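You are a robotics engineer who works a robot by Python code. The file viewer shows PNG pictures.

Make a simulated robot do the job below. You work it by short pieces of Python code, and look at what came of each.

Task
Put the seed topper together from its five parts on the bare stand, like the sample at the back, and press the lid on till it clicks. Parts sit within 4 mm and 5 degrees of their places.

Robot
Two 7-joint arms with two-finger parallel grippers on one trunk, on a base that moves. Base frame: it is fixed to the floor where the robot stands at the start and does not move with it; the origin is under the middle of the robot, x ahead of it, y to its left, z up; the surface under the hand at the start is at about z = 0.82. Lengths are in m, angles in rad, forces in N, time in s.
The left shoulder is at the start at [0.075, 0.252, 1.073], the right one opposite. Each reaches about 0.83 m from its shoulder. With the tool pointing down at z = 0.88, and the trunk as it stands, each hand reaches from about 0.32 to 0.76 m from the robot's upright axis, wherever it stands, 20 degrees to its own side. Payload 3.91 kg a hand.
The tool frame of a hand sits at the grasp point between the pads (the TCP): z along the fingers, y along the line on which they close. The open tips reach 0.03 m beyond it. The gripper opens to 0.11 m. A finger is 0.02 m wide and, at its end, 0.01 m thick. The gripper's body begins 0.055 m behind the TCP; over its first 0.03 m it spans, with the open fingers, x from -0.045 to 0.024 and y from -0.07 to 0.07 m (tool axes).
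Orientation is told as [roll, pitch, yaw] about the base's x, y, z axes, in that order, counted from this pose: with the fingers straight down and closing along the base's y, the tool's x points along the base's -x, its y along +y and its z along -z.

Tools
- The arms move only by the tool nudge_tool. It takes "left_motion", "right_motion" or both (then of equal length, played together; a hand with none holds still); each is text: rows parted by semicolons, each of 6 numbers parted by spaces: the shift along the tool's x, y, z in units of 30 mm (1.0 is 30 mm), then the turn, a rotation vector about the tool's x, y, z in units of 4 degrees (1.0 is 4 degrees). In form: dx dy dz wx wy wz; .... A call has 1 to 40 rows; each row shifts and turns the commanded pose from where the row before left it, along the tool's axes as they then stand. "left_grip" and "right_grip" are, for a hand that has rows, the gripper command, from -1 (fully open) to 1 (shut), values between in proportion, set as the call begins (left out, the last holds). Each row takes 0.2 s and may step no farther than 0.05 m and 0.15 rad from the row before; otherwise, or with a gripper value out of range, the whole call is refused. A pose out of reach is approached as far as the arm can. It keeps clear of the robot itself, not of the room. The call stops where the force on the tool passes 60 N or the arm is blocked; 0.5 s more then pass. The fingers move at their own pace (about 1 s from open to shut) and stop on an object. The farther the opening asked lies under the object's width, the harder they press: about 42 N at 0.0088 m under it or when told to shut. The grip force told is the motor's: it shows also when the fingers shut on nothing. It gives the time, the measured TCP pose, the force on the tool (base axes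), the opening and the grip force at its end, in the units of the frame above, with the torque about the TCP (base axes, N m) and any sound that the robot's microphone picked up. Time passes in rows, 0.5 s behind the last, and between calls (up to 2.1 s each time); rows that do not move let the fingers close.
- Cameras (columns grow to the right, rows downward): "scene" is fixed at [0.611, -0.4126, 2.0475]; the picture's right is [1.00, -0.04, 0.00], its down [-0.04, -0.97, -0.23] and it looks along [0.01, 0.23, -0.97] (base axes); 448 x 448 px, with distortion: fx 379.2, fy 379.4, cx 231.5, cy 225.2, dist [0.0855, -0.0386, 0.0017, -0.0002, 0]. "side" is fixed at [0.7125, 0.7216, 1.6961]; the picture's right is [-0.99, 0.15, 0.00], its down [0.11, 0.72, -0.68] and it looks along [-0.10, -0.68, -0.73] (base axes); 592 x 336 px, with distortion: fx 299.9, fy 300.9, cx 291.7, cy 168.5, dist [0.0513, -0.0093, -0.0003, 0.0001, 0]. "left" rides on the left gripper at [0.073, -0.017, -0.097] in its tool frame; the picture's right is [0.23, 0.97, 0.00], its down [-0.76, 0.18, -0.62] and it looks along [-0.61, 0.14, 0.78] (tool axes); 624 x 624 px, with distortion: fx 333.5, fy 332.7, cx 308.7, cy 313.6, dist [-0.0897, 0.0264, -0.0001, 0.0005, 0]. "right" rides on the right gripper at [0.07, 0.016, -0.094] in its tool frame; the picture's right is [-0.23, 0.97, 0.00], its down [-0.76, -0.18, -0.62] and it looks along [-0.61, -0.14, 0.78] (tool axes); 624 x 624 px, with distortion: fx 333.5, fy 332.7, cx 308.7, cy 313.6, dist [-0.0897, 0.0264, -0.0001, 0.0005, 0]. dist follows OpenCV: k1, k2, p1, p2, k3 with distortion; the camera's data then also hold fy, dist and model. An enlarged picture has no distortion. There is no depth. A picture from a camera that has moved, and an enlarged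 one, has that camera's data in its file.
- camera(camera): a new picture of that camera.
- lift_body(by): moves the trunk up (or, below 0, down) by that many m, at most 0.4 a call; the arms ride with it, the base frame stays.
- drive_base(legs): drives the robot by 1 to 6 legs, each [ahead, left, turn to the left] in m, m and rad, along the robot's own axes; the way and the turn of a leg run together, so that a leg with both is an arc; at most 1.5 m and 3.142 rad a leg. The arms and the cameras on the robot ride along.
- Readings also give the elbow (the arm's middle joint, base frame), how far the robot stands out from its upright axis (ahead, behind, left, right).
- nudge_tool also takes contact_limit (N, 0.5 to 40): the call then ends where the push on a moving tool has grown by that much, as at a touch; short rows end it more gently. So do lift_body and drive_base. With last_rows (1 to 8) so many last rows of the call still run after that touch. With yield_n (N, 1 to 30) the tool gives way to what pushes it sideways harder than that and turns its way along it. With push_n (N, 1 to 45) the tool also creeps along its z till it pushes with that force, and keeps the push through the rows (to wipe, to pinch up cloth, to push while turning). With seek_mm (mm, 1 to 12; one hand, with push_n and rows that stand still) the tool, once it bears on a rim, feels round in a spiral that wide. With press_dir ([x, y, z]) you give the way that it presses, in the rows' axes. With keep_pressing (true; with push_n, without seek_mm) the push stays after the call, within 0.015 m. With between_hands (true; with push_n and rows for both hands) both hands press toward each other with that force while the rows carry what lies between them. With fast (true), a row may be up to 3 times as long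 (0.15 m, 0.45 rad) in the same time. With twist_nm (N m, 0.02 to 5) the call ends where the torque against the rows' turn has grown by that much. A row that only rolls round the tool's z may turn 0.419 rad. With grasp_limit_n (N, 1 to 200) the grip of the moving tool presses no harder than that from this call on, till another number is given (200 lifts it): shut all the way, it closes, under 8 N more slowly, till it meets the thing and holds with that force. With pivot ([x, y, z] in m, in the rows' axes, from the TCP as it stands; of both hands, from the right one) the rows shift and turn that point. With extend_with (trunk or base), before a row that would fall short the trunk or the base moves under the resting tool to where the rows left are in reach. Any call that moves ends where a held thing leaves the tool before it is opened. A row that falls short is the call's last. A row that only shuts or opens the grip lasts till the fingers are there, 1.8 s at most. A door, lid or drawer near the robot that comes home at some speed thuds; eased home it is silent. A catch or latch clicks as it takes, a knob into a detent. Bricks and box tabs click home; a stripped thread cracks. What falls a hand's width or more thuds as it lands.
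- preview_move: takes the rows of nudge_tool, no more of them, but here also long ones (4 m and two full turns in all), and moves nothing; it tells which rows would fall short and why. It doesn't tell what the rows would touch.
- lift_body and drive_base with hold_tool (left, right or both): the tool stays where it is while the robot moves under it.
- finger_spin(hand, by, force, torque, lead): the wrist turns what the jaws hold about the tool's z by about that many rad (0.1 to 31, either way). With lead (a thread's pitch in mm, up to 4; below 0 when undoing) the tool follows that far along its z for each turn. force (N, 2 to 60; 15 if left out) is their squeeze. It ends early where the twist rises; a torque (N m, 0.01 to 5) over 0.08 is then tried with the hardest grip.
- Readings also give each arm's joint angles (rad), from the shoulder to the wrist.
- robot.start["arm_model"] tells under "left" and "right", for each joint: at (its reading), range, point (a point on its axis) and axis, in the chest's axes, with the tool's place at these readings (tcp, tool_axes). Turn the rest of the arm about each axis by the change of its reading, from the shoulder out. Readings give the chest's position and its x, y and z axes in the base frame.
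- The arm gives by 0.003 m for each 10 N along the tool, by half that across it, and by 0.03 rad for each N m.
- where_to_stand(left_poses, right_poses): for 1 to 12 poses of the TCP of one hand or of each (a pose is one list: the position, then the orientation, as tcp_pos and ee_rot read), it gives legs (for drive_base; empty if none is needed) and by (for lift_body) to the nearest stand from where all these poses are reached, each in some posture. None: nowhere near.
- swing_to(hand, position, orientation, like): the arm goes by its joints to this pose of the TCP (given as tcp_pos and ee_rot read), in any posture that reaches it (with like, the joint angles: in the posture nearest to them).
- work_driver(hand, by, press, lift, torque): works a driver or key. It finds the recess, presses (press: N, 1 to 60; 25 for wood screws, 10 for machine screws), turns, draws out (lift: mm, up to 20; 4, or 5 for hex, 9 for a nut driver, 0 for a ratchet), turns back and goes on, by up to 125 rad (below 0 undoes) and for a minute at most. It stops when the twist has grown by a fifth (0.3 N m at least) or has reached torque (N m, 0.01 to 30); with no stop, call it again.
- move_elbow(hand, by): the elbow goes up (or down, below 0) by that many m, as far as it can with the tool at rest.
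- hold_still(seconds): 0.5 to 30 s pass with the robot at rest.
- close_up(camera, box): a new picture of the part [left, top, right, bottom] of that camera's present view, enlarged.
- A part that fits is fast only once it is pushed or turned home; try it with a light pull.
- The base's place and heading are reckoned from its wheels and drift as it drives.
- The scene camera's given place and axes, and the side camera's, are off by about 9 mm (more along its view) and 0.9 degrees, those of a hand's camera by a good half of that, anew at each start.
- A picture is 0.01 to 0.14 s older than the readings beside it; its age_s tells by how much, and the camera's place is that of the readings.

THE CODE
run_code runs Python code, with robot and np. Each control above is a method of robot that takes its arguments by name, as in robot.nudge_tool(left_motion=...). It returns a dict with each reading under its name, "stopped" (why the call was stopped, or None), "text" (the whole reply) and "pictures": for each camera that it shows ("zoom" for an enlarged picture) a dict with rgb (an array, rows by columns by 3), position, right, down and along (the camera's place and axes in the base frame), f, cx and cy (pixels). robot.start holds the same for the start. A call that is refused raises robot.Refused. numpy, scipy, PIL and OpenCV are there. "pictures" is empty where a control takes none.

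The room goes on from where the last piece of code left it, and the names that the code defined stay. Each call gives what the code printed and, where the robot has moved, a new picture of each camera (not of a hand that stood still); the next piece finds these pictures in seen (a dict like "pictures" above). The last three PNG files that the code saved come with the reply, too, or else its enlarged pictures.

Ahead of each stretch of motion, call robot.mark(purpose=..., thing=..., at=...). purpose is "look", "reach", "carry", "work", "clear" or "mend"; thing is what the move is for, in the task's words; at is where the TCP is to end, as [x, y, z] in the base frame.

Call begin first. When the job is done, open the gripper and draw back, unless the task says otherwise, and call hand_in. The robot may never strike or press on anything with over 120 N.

Request:
begin()

```text
The code runs in /workdir/runs/start0.
clock: 0.0
left_tcp_pos: [0.5103, 0.1135, 1.1051]
left_ee_rot: [-0.002, -0.001, 0.001]
left_wrist_force: [-0.4, -0.4, 0.2]
left_moment: [0.0, 0.0, 0.01]
left_width: 0.1101
left_gripper_force: 0.1
left_joint angles: [2.578, 0.445, -1.546, 1.508, -1.166, 1.81, -2.023]
left_elbow: [0.3589, 0.3683, 1.212]
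right_tcp_pos: [0.4273, -0.2715, 1.2107]
right_ee_rot: [0.001, 0.0, -0.001]
right_wrist_force: [-1.0, 1.0, -0.9]
right_moment: [0.01, 0.02, 0.01]
right_width: 0.1102
right_gripper_force: 0.0
right_joint angles: [2.943, 0.819, -1.677, 1.635, 2.196, -2.011, 0.93]
right_elbow: [0.2495, -0.4759, 1.2532]
trunk travel left (down, up): [-0.336, 0.178]
robot x, y, heading: [-0.0007, -0.0009, 0.0]
stands out: [0.56, 0.309, 0.434, 0.545]
chest position: [0.0579, -0.0006, 1.0826]
chest axes: [[0.8518, 0.0, -0.5239], [0.0, 1.0, 0.0], [0.5239, 0.0, 0.8518]]
at 0 s; pictures: scene, right, left, side
```

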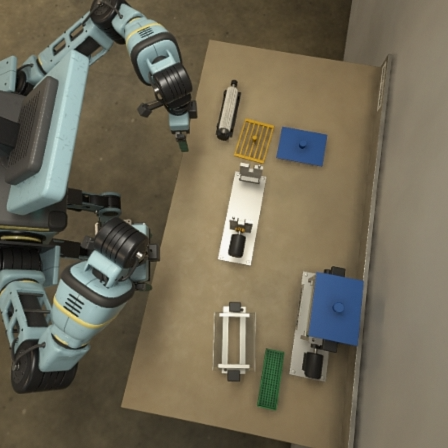

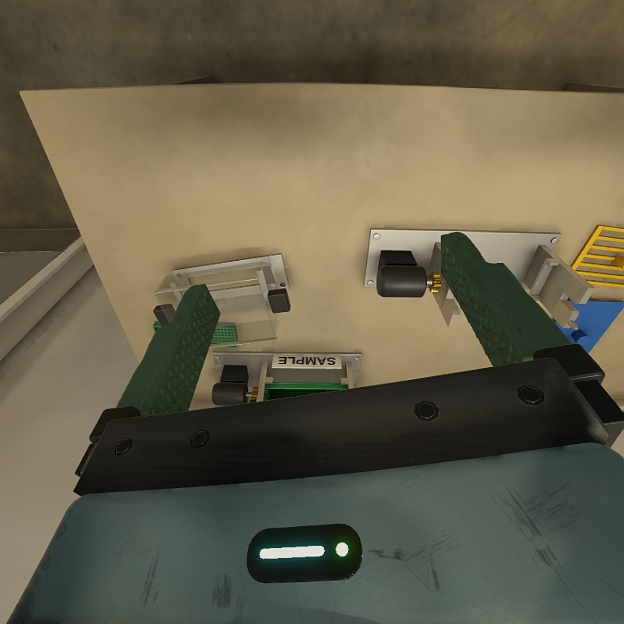

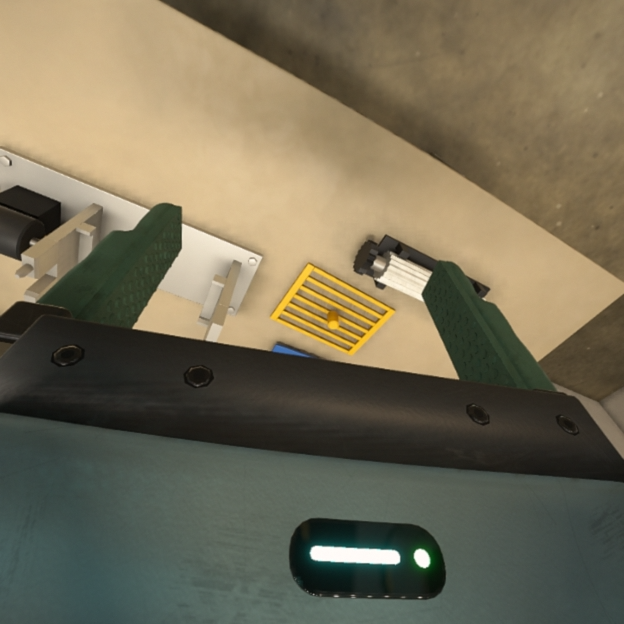

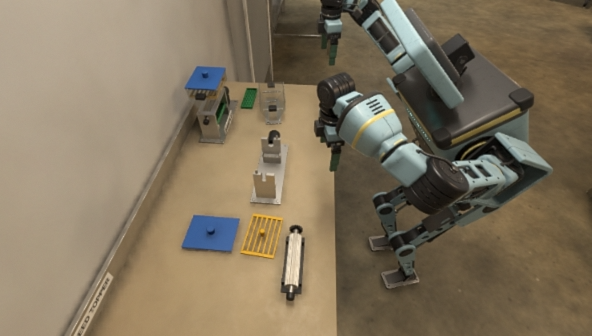

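```python
from PIL import Image
import cv2, json
print(robot.start.keys())
def save(p,name): Image.fromarray(p['rgb']).save(name)
def zoom(cam,box,name=None):
    r=robot.close_up(camera=cam,box=box)
    p=r['pictures']['zoom']
    if name: save(p,name)
    return p
z1=zoom('scene',[280,255,380,395],'a.png')
z2=zoom('side',[170,55,260,150],'b.png')
z3=zoom('right',[200,330,380,420],'c.png')
for z in (z1,z2,z3): print({k:(v if k!='rgb' else v.shape) for k,v in z.items()})
print({k:(v if k!='rgb' else v.shape) for k,v in robot.start['pictures']['left'].items()})
print(robot.start['arm_model'])
```

```text
dict_keys(['stopped', 'text', 'clock', 'left_tcp_pos', 'left_ee_rot', 'left_wrist_force', 'left_moment', 'left_width', 'left_gripper_force', 'left_joint angles', 'left_elbow', 'right_tcp_pos', 'right_ee_rot', 'right_wrist_force', 'right_moment', 'right_width', 'right_gripper_force', 'right_joint angles', 'right_elbow', 'trunk travel left (down, up)', 'robot x, y, heading', 'stands out', 'chest position', 'chest axes', 'pictures', 'arm_model'])
{'position': array([ 0.611 , -0.4126,  2.0475]), 'right': array([ 0.9992, -0.04  ,  0.    ]), 'down': array([-0.039 , -0.9734, -0.2258]), 'along': array([ 0.009 ,  0.2256, -0.9742]), 'f': 1237.1, 'cx': -93.1, 'cy': -95.7, 'age_s': 0.04, 'rgb': (448, 448, 3)}
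{'position': array([0.7125, 0.7216, 1.6961]), 'right': array([-0.9882,  0.1531,  0.    ]), 'down': array([ 0.1118,  0.7217, -0.6832]), 'along': array([-0.1046, -0.6751, -0.7303]), 'f': 1068.1, 'cx': 566.7, 'cy': 399.6, 'age_s': 0.036, 'rgb': (335, 592, 3)}
{'position': array([ 0.3582, -0.2574,  1.302 ]), 'right': array([2.277e-01, 9.738e-01, 8.000e-04]), 'down': array([ 0.7615, -0.1786,  0.6231]), 'along': array([ 0.6069, -0.1413, -0.7821]), 'f': 1137.2, 'cx': 377.7, 'cy': 98.4, 'age_s': 0.036, 'rgb': (624, 624, 3)}
{'position': array([0.4387, 0.0974, 1.2031]), 'right': array([-2.284e-01,  9.736e-01,  3.000e-04]), 'down': array([0.7602, 0.1782, 0.6248]), 'along': array([ 0.6082,  0.1428, -0.7808]), 'f': 333.5, 'cx': 308.7, 'cy': 313.6, 'fy': 332.7, 'dist': array([-0.0897,  0.0264, -0.0001,  0.0005,  0.    ]), 'model': 'radial', 'age_s': 0.039, 'rgb': (624, 624, 3)}
{'left': {'at': [2.57803, 0.44471, -1.54566, 1.50884, -1.16501, 1.80903, -2.02284], 'range': [[-1.15192, 2.96706], [-0.40143, 2.56563], [-2.56563, 2.56563], [0.03491, 2.51327], [-2.86234, 2.86234], [-2.00713, 2.00713], [-3.00197, 3.00197]], 'point': [[0.02, 0.182, 0.0], [0.02, 0.252, 0.0], [0.0681, 0.295, 0.0762], [0.1867, 0.3681, 0.2653], [0.2242, 0.2967, 0.3291], [0.2739, 0.1142, 0.4176], [0.3027, 0.1142, 0.3707]], 'axis': [[0.0, -1.0, 0.0], [-0.8454, 0.0, 0.5341], [-0.4822, -0.4302, -0.7632], [0.8509, -0.0226, -0.5249], [-0.238, 0.874, -0.4236], [0.7662, 0.437, 0.4712], [-0.5239, 0.0001, 0.8518]], 'slides': [False, False, False, False, False, False, False], 'tcp': [0.3734, 0.1141, 0.2557], 'tool_axes': [[-0.8518, -0.0001, -0.5239], [-0.0001, 1.0, -0.0001], [0.5239, -0.0001, -0.8518]]}, 'right': {'at': [2.94315, 0.81821, -1.67691, 1.63625, 2.19528, -2.0101, 0.93078], 'range': [[-1.15192, 2.96706], [-0.40143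, 2.56563], [-2.56563, 2.56563], [0.03491, 2.51327], [-2.86234, 2.86234], [-2.00713, 2.00713], [-3.00197, 3.00197]], 'point': [[0.02, -0.182, 0.0], [0.02, -0.252, 0.0], [0.0335, -0.3249, 0.0669], [0.0723, -0.4745, 0.2437], [0.1001, -0.4237, 0.3286], [0.1498, -0.272, 0.4634], [0.1786, -0.272, 0.4166]], 'axis': [[0.0, -1.0, 0.0], [0.9804, 0.0, -0.1971], [0.1348, -0.7299, 0.6701], [-0.9596, 0.0724, 0.2718], [0.2376, 0.726, 0.6454], [0.6832, -0.5972, 0.4202], [0.5239, 0.0, -0.8518]], 'slides': [False, False, False, False, False, False, False], 'tcp': [0.2493, -0.272, 0.3016], 'tool_axes': [[-0.8518, 0.0, -0.5239], [0.0, 1.0, 0.0], [0.5239, 0.0, -0.8518]]}}
at 0 s; pictures: a.png, b.png, c.png
```

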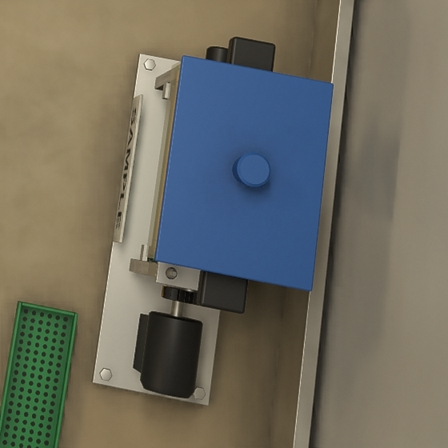

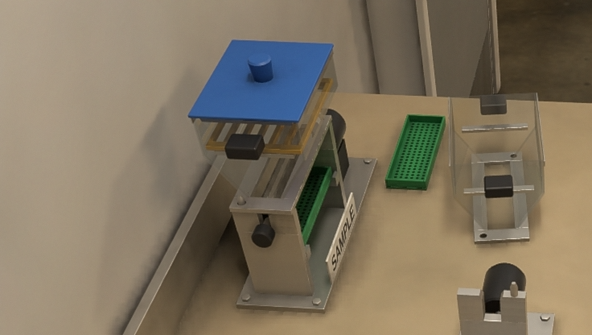

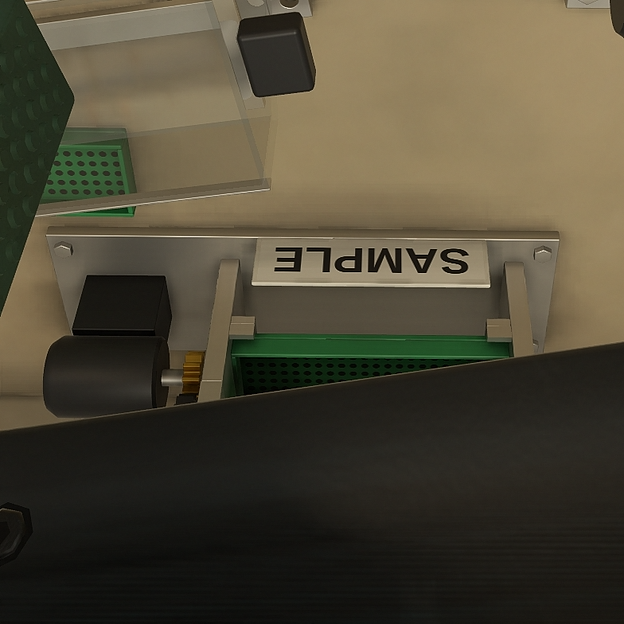

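```python
z1=zoom('scene',[190,155,300,270],'a.png')
z2=zoom('side',[235,120,305,210],'b.png')
z3=zoom('scene',[190,295,310,415],'c.png')
```

```text
at 0 s; pictures: a.png, b.png, c.png
```

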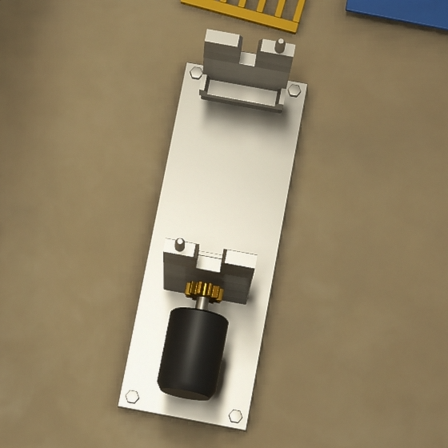

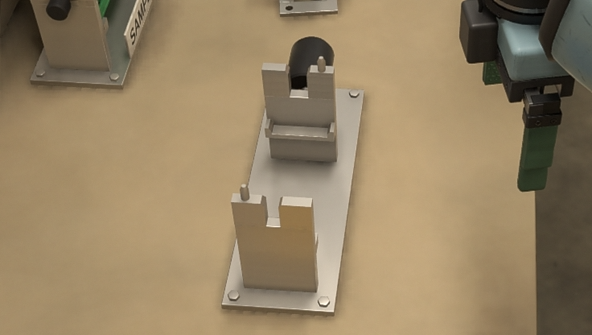

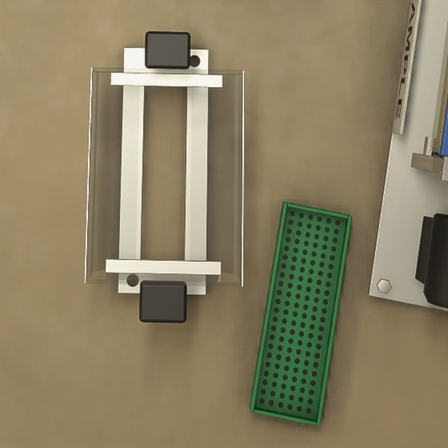

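```python
z1=zoom('scene',[205,70,335,200],'a.png')
z2=zoom('side',[175,200,325,310],'b.png')
z3=zoom('left',[340,200,500,340],'c.png')
```

```text
at 0 s; pictures: a.png, b.png, c.png
```

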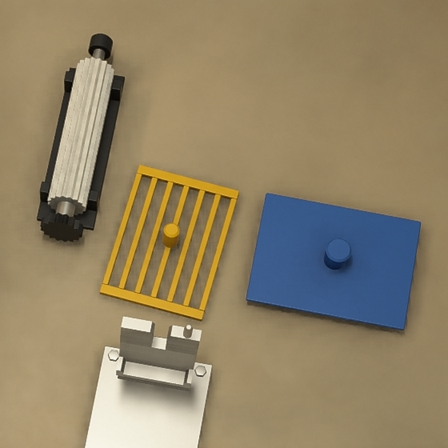

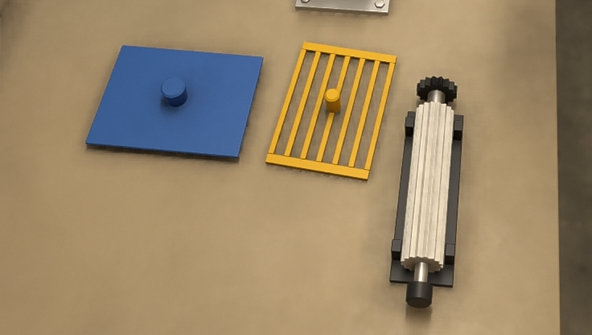

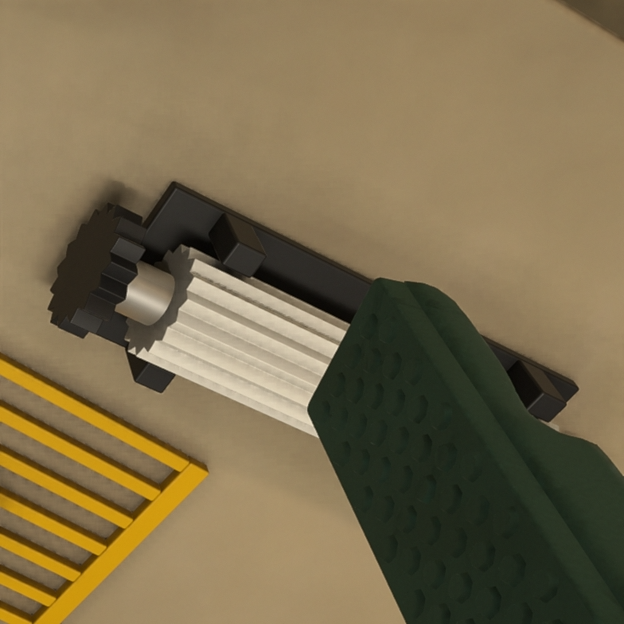

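```python
z1=zoom('left',[0,130,280,360],'a.png')
z2=zoom('right',[350,200,610,360],'b.png')
z3=zoom('right',[140,220,310,370],'c.png')
```

```text
at 0 s; pictures: a.png, b.png, c.png
```

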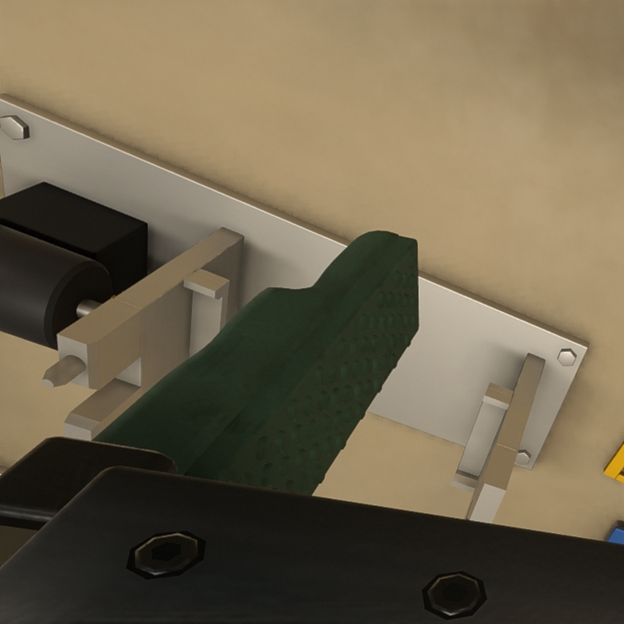

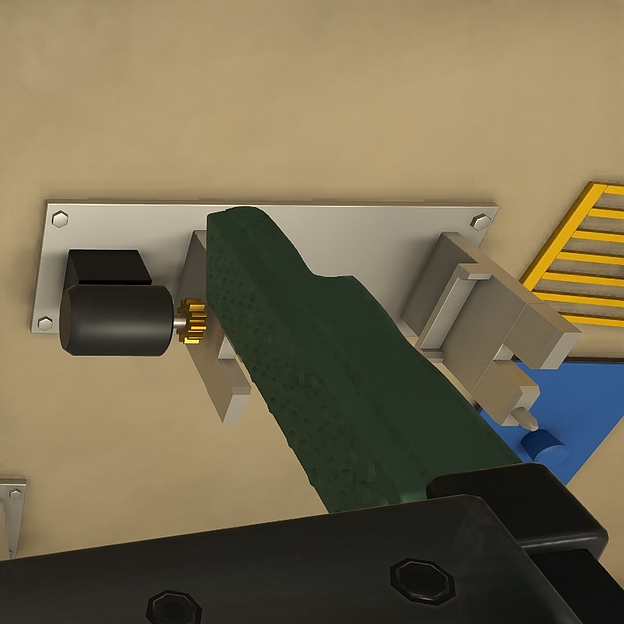

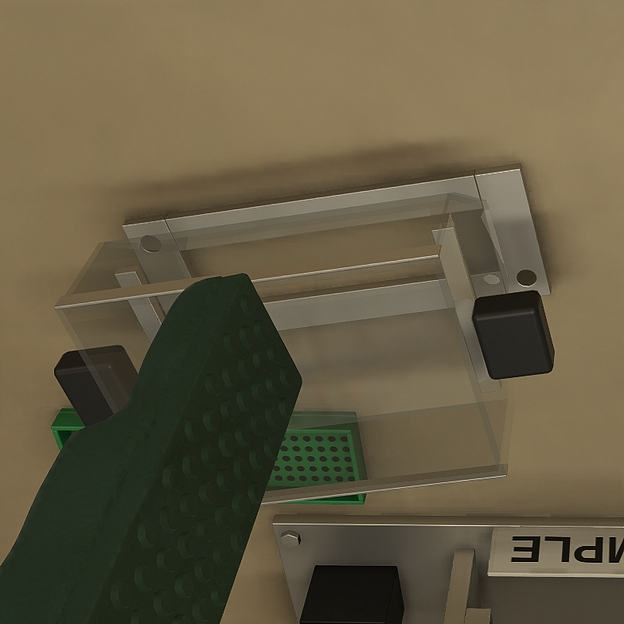

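```python
def up(p,name,s=2):
    im=Image.fromarray(p['rgb']); im=im.resize((im.width*s,im.height*s),Image.BICUBIC); im.save(name)
z1=zoom('side',[165,60,264,116]); up(z1,'a.png')
z2=zoom('side',[165,92,264,148]); up(z2,'b.png')
z3=zoom('side',[220,75,319,131]); up(z3,'c.png')
```

```text
at 0 s; pictures: a.png, b.png, c.png
```

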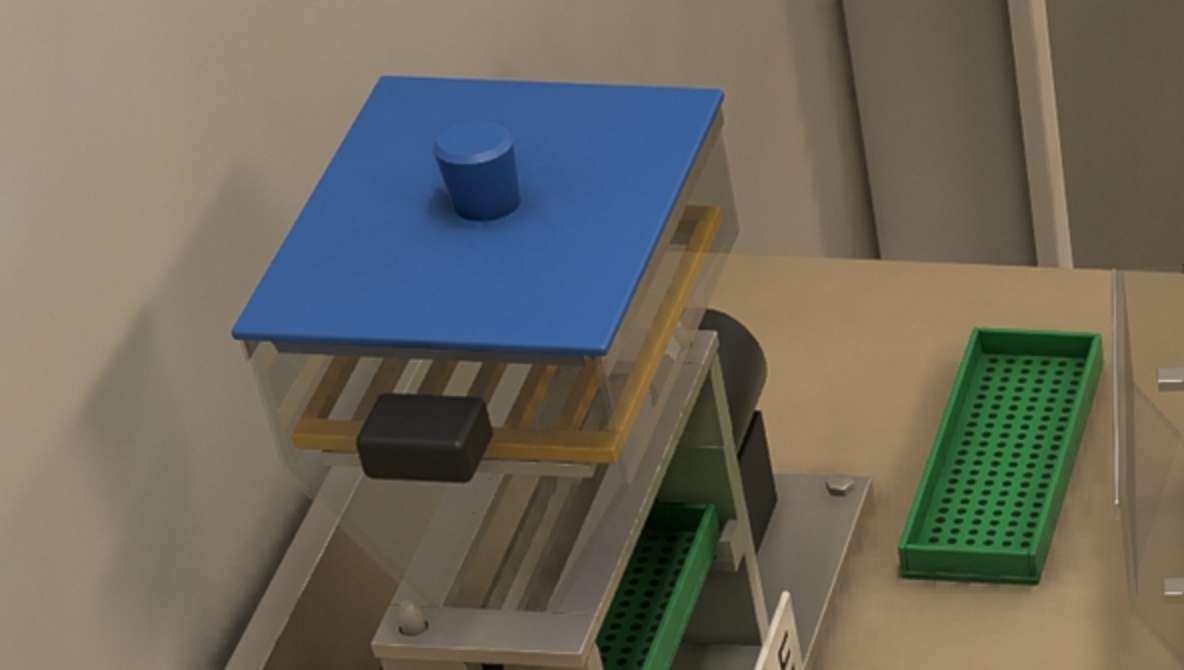

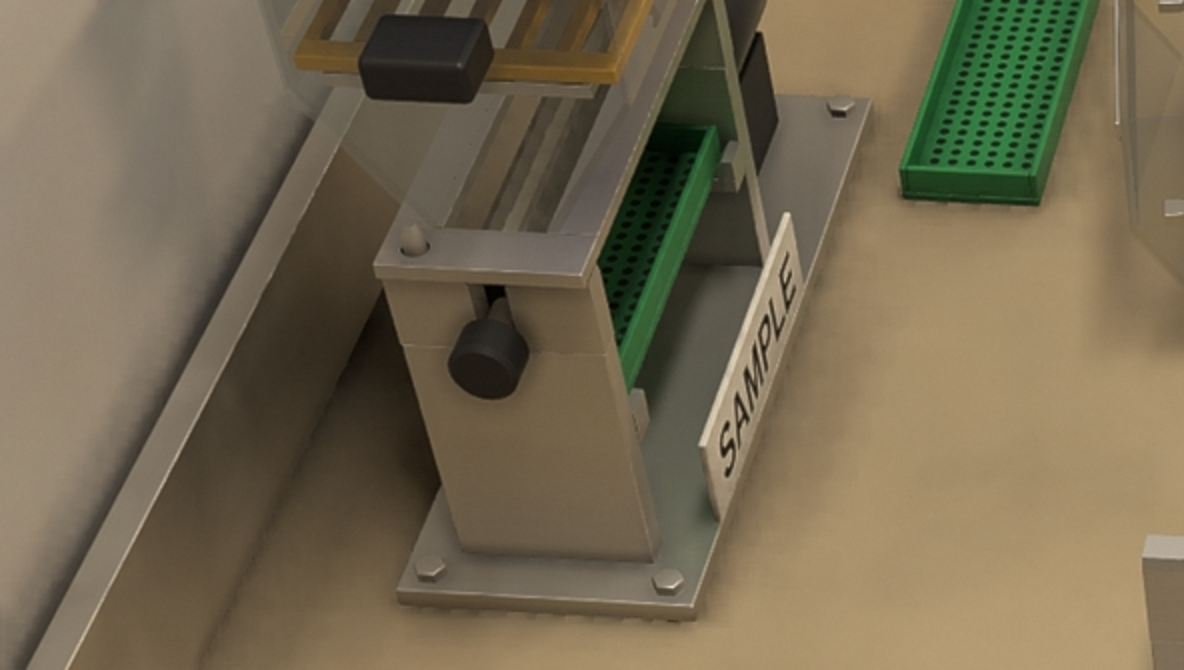

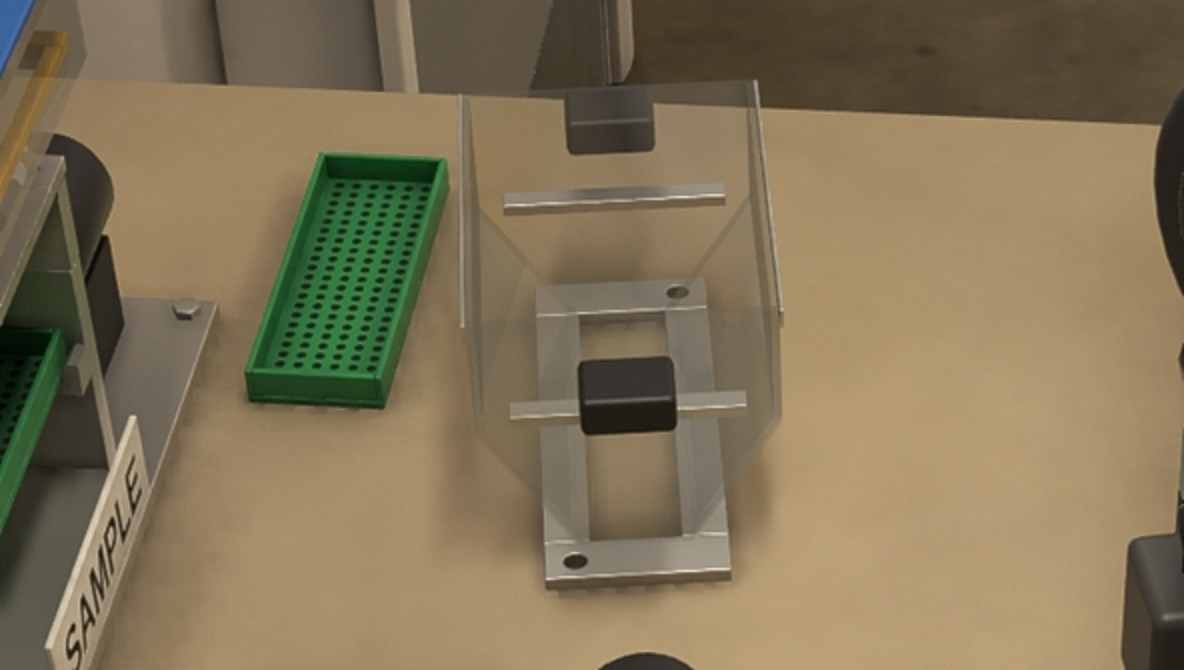

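```python
P={}
def Z(id,cam,box,s=2):
    p=zoom(cam,box); p['cam']=cam; p['s']=s; P[id]=p; up(p,id+'.png',s); return p
Z('s1',[212,155,287,230]); Z('s2',[200,200,275,275]); Z('s3',[230,105,335,180]);
```

```text
Traceback (most recent call last):
  File "code6", line 5, in <module>
    Z('s1',[212,155,287,230]); Z('s2',[200,200,275,275]); Z('s3',[230,105,335,180]);
    ~^^^^^^^^^^^^^^^^^^^^^^^^
TypeError: Z() missing 1 required positional argument: 'box'
at 0 s; pictures: none, as the robot has not moved
```

```python
Z('d1','side',[220,122,319,178]); Z('d2','side',[220,160,319,216]); Z('d3','side',[178,205,290,265]);
```

```text
at 0 s; pictures: d1.png, d2.png, d3.png
```

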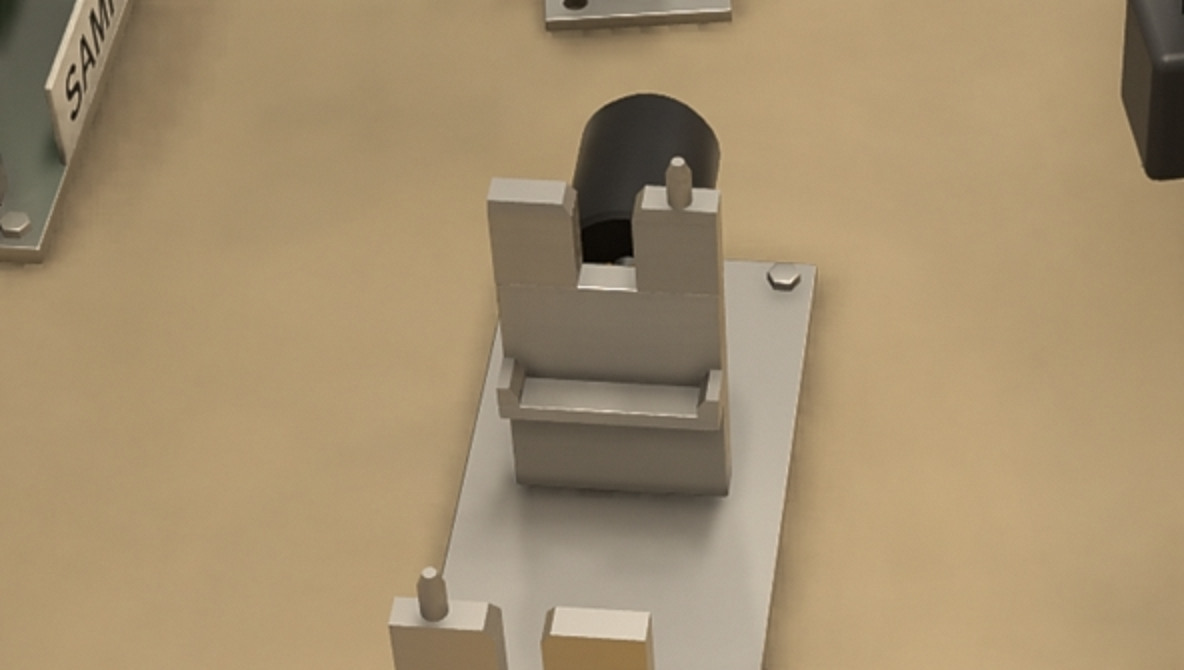

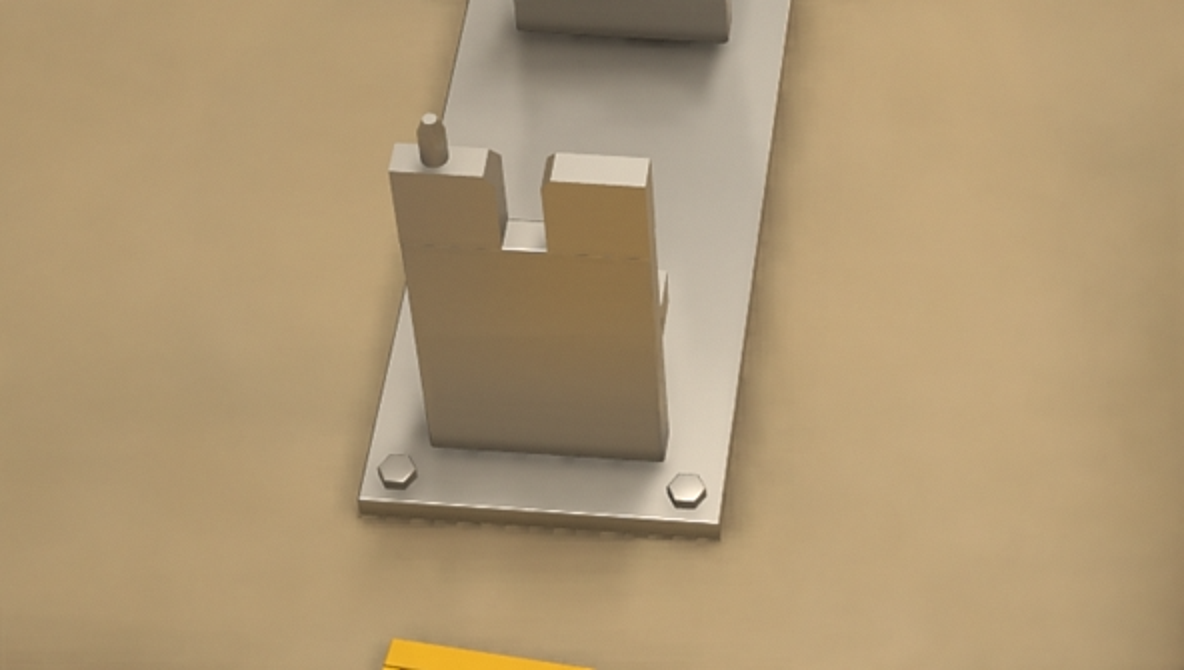

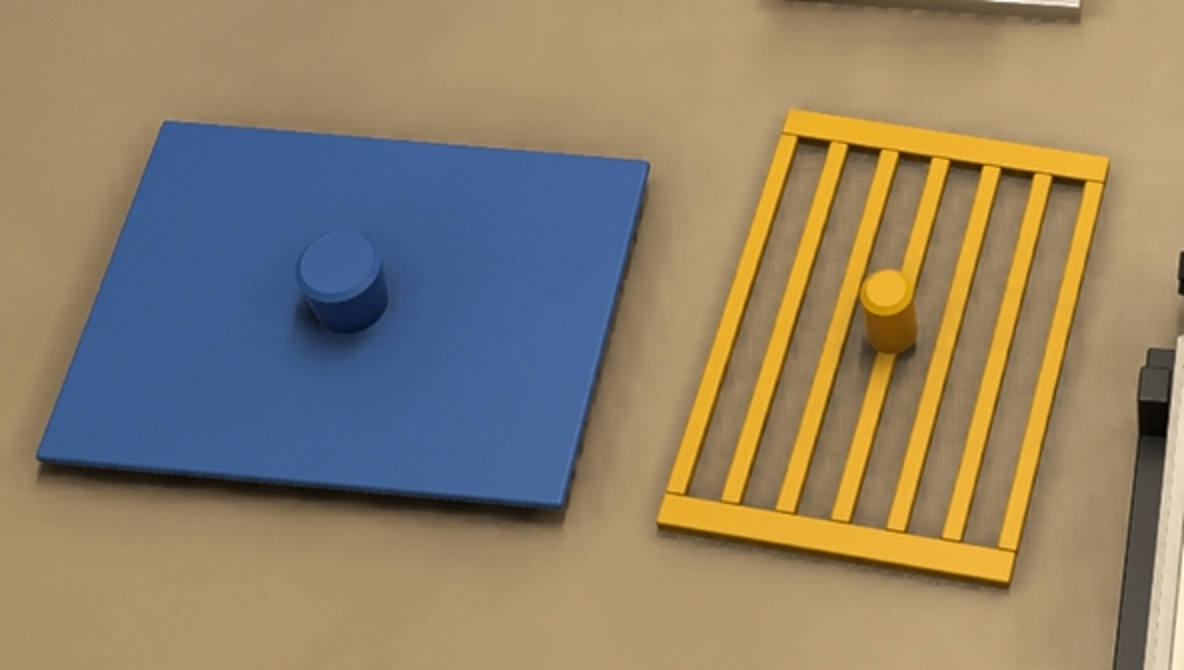

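```python
Z('s1','scene',[212,155,287,230]); Z('s2','scene',[200,200,275,275]); Z('s3','scene',[230,90,335,195]);
```

```text
at 0 s; pictures: s1.png, s2.png, s3.png
```

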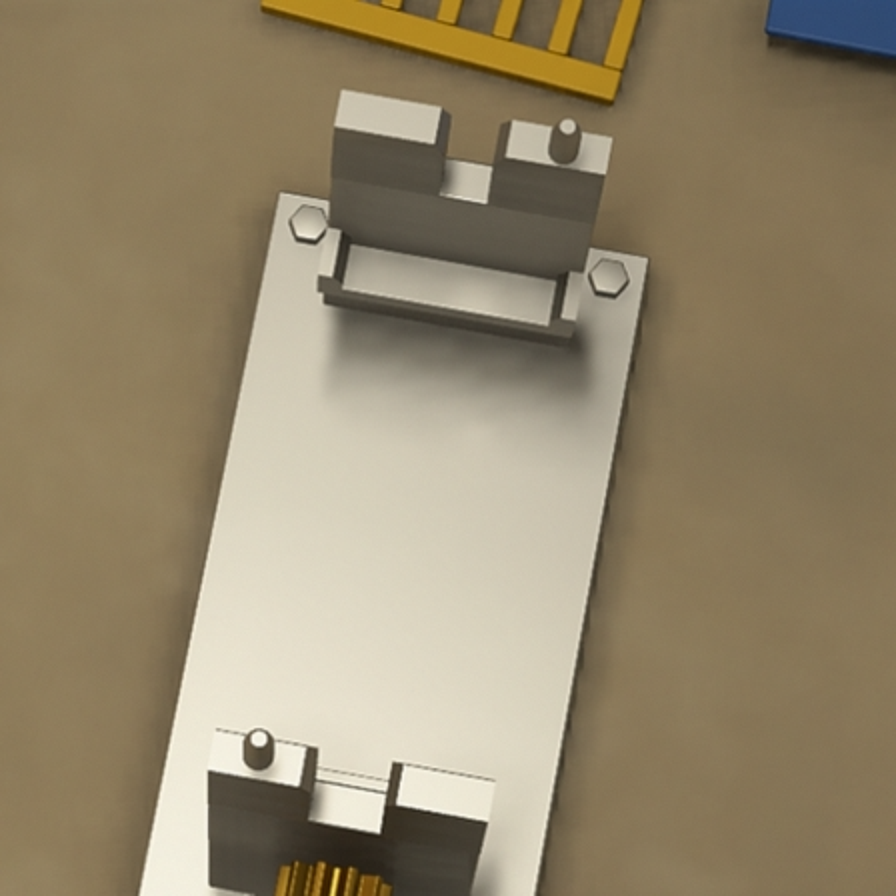

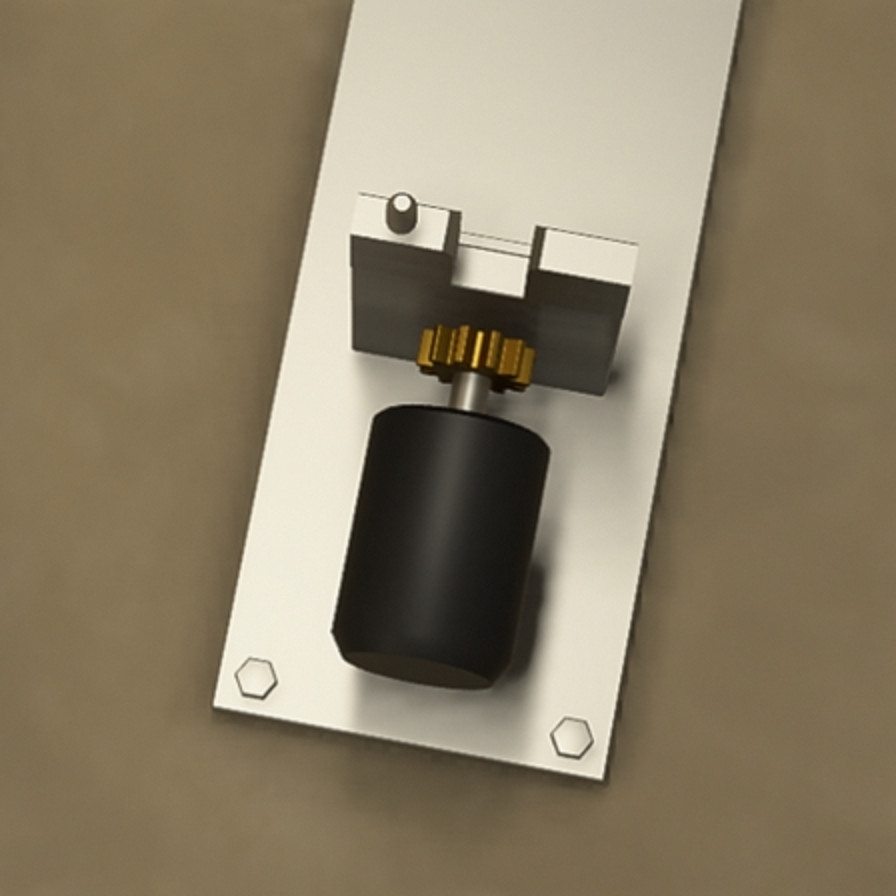

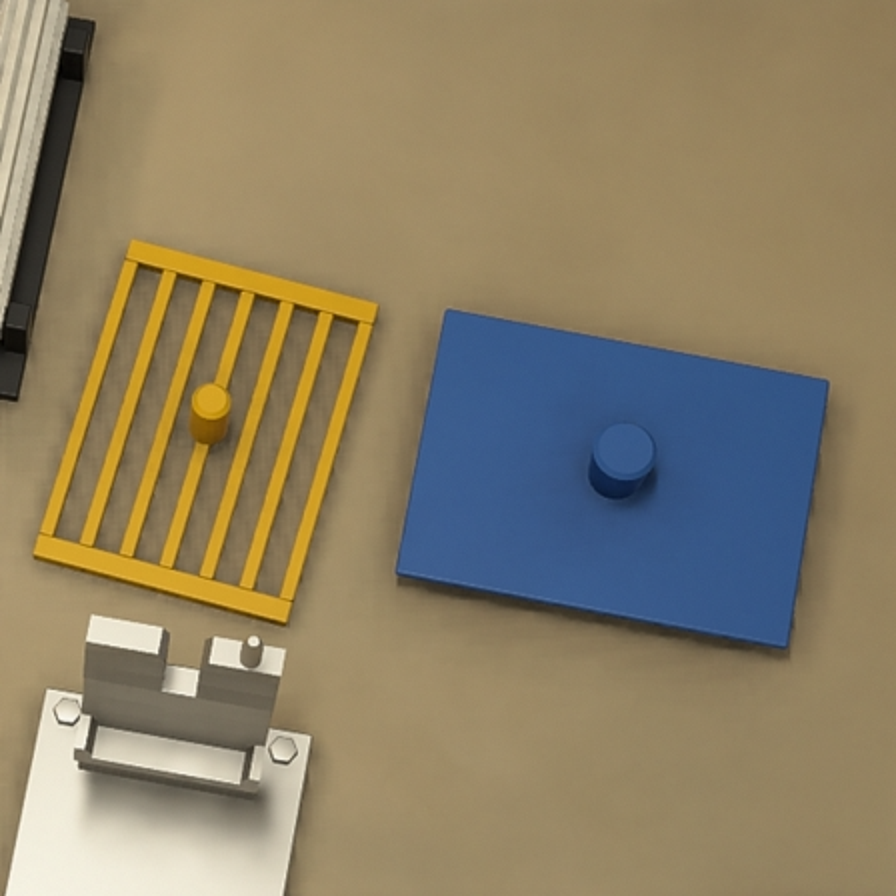

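```python
Z('s4','scene',[190,298,278,386]); Z('s5','scene',[250,340,330,420]); Z('s6','scene',[192,72,267,147]);
```

```text
at 0 s; pictures: s4.png, s5.png, s6.png
```

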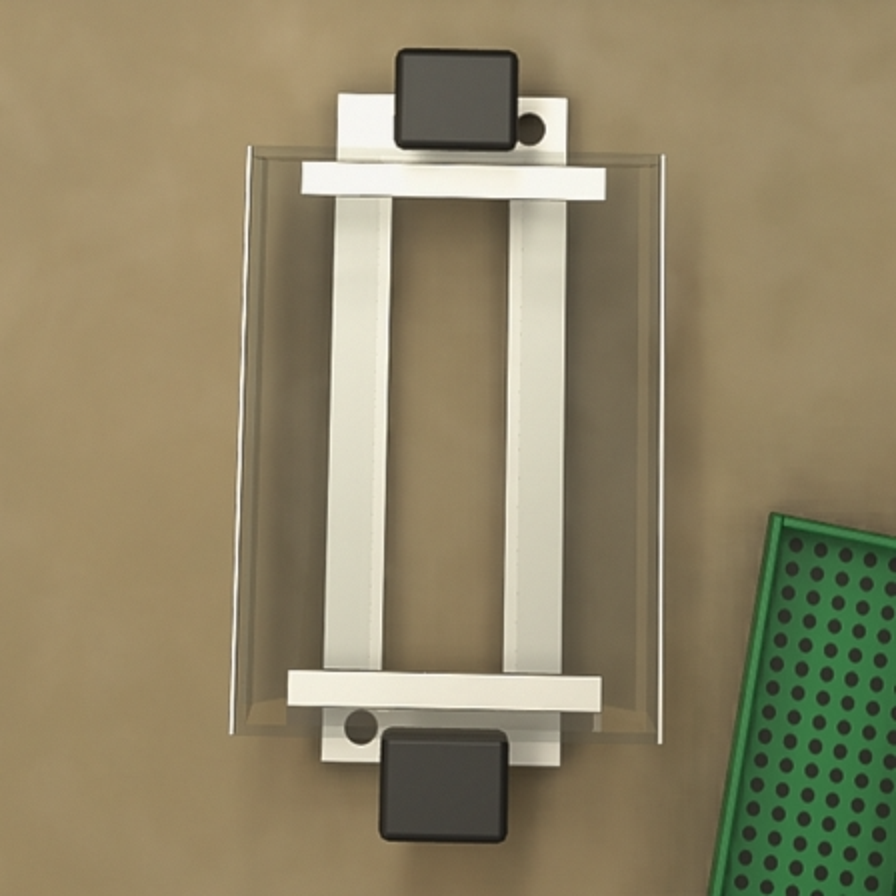

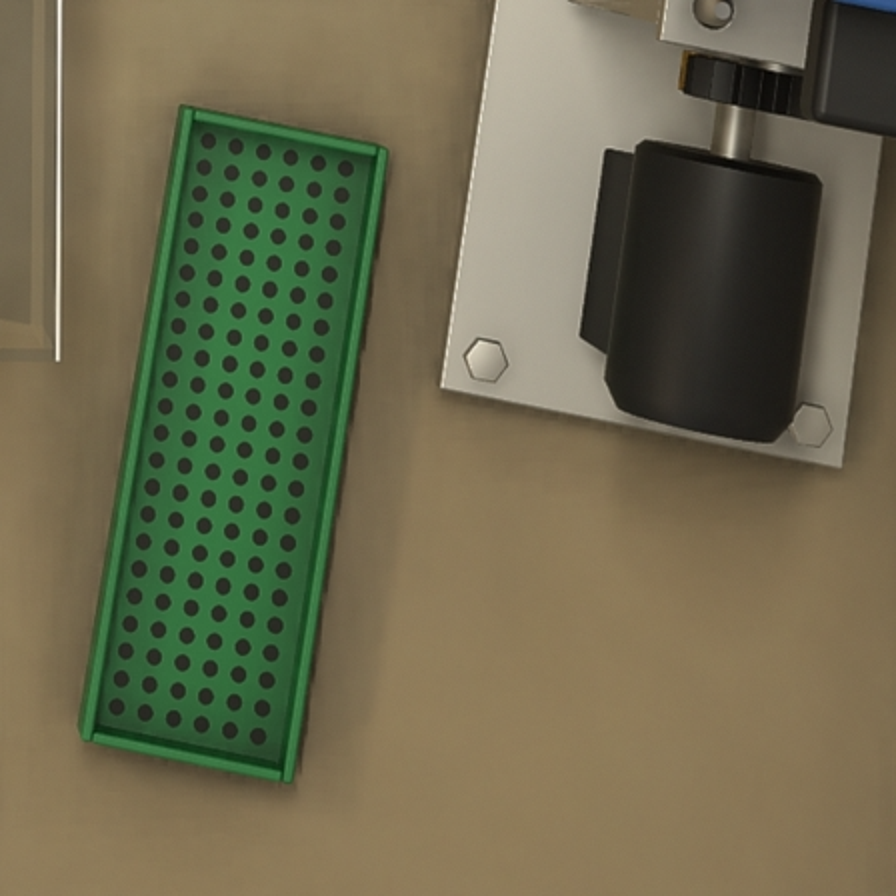

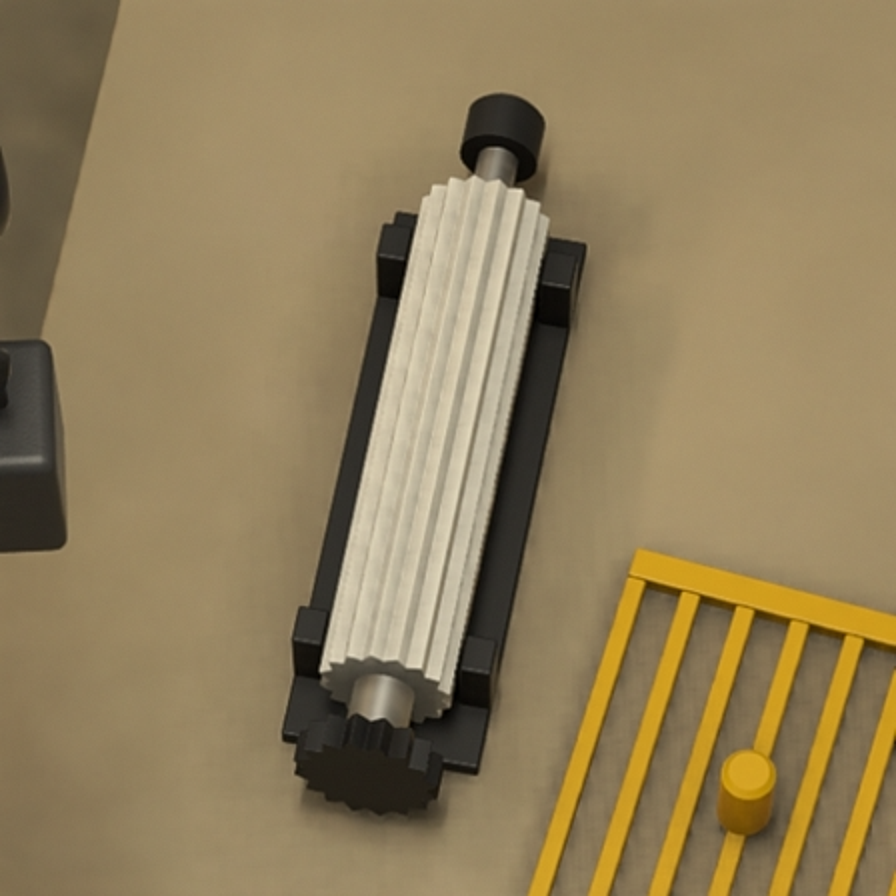

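```python
Z('r1','right',[355,215,475,335]); Z('r2','right',[504,215,624,345]); Z('r3','right',[195,245,325,375]);
```

```text
at 0 s; pictures: r1.png, r2.png, r3.png
```

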